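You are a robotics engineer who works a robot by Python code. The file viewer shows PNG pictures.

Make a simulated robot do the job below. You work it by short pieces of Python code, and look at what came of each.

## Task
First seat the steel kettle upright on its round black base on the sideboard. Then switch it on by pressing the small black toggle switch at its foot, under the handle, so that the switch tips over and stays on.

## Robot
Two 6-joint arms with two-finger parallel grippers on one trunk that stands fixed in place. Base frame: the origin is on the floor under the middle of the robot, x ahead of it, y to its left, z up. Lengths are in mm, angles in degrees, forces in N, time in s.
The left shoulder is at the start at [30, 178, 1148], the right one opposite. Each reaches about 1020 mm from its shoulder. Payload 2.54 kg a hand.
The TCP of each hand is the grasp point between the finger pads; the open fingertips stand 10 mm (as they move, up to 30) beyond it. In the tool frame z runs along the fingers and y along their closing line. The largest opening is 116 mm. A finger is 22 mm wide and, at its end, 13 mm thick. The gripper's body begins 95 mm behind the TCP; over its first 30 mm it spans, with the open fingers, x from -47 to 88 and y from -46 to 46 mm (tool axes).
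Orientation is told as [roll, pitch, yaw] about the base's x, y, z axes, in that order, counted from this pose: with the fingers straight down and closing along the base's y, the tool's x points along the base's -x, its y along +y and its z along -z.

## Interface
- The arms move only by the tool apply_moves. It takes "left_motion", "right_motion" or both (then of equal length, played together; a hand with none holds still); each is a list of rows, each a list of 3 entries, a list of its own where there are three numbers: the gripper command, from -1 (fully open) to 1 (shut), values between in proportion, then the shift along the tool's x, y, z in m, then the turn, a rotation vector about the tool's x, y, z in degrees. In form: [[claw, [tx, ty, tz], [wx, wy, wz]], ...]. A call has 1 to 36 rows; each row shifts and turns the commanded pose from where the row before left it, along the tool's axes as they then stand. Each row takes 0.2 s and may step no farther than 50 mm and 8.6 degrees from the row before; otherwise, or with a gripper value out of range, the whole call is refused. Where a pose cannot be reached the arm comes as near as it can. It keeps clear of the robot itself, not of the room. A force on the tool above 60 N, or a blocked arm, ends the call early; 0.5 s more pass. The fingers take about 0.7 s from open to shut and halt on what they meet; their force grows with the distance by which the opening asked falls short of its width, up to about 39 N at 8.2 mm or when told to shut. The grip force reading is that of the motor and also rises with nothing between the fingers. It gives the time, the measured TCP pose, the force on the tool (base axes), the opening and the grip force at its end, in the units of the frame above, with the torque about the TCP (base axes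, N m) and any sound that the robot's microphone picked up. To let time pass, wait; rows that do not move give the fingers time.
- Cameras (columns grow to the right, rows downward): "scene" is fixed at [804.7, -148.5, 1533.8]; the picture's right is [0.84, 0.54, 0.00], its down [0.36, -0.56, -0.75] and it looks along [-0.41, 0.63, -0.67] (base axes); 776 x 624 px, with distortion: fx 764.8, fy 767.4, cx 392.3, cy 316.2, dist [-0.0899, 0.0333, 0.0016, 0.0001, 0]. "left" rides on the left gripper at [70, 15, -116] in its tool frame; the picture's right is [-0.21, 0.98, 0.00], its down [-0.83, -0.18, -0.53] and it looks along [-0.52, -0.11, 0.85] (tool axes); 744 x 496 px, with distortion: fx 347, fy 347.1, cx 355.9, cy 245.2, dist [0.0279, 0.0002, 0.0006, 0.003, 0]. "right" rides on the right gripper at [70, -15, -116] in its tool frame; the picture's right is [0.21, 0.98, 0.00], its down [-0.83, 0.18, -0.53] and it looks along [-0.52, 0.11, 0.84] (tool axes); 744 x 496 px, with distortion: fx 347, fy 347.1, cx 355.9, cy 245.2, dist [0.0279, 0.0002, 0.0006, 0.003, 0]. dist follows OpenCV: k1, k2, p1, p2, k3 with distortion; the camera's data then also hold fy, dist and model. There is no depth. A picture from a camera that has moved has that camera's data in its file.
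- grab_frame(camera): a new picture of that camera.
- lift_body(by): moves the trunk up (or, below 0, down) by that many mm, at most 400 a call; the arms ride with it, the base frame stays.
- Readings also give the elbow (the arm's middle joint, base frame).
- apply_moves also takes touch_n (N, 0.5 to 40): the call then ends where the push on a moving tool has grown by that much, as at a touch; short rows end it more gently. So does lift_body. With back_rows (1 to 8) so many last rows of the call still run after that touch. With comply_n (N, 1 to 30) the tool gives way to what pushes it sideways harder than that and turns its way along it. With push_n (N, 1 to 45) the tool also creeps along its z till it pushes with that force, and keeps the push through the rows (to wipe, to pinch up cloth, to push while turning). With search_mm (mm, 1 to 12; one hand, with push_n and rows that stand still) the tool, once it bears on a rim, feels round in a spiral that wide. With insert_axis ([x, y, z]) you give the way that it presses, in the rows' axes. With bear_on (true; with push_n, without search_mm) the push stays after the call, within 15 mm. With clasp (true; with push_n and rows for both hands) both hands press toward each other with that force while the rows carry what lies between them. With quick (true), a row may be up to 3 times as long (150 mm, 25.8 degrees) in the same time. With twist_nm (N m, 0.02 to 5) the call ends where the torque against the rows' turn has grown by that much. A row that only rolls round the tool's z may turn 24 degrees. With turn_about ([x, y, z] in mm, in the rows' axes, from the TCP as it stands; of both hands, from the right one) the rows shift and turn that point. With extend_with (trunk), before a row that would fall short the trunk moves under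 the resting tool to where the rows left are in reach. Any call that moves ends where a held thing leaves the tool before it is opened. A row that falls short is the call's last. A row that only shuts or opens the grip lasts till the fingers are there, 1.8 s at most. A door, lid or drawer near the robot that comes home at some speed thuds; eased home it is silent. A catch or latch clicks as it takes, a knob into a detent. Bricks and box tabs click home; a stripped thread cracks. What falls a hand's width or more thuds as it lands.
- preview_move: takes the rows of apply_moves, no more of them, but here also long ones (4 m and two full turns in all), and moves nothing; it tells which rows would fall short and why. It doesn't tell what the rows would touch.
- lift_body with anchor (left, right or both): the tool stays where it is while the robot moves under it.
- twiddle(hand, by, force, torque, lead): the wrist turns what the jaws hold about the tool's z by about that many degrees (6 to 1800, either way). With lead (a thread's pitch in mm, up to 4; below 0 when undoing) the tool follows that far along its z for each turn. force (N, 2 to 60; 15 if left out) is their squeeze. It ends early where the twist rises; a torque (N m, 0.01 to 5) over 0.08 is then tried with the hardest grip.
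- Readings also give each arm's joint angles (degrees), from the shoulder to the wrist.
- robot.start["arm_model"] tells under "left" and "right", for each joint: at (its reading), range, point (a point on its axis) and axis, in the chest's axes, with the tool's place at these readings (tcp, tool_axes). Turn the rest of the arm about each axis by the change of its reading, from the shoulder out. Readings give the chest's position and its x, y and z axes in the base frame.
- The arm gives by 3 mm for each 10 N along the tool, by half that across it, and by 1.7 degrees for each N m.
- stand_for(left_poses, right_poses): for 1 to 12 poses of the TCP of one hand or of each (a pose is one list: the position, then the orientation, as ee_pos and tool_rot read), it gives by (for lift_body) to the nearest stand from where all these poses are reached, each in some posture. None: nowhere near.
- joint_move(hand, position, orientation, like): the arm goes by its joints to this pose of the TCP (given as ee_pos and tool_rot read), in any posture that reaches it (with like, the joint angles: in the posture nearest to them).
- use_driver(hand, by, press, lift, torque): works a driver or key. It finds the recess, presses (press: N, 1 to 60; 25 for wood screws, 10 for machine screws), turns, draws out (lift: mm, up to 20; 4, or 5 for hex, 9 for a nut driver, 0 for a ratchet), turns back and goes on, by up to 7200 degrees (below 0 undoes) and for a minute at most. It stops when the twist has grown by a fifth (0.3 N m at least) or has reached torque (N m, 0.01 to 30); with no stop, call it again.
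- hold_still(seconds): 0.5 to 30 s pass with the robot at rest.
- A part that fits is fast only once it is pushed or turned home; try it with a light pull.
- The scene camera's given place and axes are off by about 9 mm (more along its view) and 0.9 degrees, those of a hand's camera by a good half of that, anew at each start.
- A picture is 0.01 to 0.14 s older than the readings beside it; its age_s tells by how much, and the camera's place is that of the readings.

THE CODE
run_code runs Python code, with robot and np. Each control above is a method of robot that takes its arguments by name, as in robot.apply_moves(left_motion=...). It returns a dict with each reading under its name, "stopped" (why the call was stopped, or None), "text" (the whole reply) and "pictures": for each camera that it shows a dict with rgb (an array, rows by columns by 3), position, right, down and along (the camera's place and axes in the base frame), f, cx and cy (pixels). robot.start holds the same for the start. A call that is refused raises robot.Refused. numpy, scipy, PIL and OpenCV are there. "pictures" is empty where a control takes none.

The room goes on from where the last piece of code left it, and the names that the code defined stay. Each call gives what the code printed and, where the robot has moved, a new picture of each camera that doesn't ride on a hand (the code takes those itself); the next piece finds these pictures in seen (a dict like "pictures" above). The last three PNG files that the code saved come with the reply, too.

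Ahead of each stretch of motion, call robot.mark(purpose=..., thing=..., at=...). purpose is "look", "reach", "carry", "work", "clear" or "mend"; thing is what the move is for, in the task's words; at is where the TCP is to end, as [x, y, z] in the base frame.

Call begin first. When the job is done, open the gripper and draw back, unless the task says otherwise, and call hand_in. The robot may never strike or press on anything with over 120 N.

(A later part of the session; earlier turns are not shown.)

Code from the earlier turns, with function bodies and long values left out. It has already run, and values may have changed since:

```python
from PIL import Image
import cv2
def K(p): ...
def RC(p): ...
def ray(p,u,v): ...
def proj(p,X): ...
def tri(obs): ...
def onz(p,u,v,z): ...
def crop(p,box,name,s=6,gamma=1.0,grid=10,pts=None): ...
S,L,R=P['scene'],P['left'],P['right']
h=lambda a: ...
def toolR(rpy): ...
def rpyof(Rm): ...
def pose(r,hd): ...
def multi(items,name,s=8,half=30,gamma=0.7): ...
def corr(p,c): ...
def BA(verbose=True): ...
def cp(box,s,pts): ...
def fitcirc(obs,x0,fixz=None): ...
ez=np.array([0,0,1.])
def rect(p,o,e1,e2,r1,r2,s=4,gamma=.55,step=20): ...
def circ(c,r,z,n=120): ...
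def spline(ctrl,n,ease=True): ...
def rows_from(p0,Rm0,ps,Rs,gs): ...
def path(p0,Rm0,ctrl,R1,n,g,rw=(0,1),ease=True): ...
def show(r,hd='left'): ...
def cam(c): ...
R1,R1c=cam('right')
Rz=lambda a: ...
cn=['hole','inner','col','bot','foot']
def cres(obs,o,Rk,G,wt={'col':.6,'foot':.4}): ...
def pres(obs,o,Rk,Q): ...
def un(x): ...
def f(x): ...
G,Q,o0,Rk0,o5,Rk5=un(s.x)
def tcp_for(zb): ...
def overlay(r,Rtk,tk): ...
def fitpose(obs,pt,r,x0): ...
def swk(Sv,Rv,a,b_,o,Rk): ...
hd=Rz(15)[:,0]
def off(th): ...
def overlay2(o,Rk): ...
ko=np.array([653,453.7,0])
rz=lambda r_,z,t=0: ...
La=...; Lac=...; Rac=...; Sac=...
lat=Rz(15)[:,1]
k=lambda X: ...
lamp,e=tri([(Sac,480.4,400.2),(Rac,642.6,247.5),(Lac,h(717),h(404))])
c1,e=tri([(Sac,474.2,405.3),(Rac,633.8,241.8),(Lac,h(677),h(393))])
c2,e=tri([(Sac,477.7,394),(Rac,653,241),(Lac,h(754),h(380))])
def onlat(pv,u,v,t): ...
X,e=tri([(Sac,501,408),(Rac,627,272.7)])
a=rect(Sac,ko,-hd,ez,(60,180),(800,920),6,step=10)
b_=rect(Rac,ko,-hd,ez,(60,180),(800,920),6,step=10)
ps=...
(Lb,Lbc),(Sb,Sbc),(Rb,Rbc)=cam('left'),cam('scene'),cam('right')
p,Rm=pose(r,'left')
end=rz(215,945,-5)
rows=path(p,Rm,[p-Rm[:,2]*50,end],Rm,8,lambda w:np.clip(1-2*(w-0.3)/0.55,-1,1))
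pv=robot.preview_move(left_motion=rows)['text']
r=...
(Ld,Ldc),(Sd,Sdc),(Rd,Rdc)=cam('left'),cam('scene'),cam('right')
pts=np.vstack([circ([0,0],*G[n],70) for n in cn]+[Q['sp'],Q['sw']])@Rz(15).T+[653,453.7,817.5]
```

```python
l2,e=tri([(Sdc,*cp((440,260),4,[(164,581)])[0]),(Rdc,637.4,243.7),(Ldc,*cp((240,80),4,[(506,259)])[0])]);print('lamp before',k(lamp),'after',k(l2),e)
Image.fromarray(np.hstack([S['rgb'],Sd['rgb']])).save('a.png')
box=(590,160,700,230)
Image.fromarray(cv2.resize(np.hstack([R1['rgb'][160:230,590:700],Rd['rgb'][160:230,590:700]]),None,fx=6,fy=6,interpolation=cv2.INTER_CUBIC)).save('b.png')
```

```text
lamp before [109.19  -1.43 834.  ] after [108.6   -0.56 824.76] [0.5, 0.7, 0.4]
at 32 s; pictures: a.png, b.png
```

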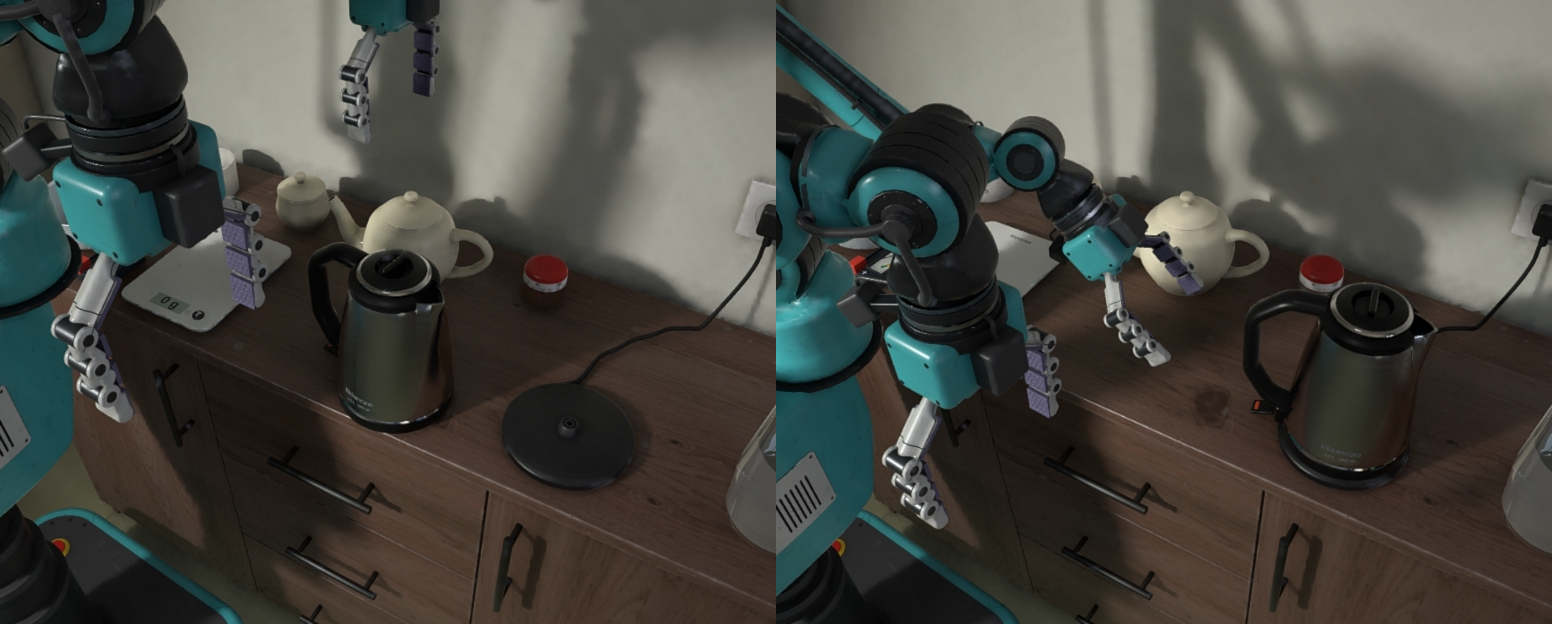

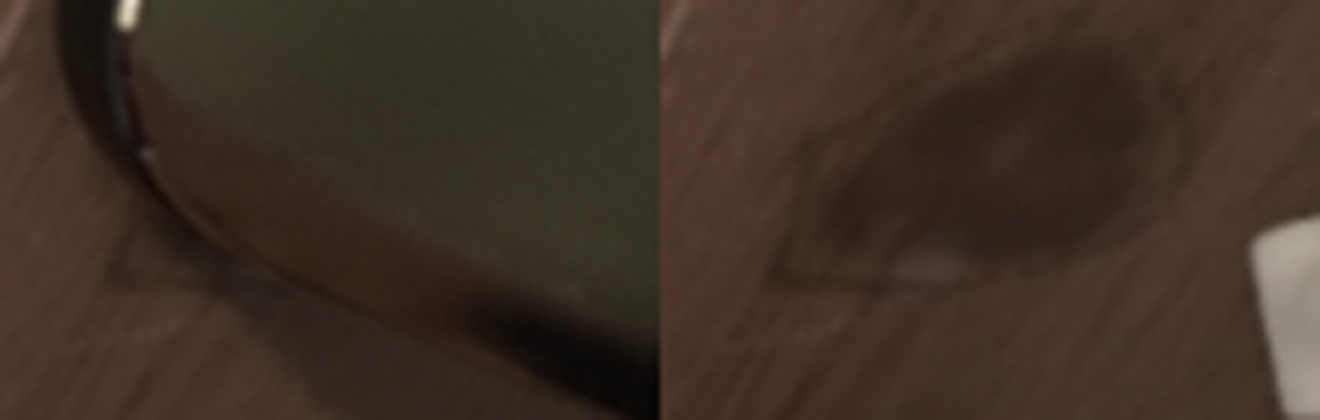

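Request:
hand_in()

```text
Handed in.
```

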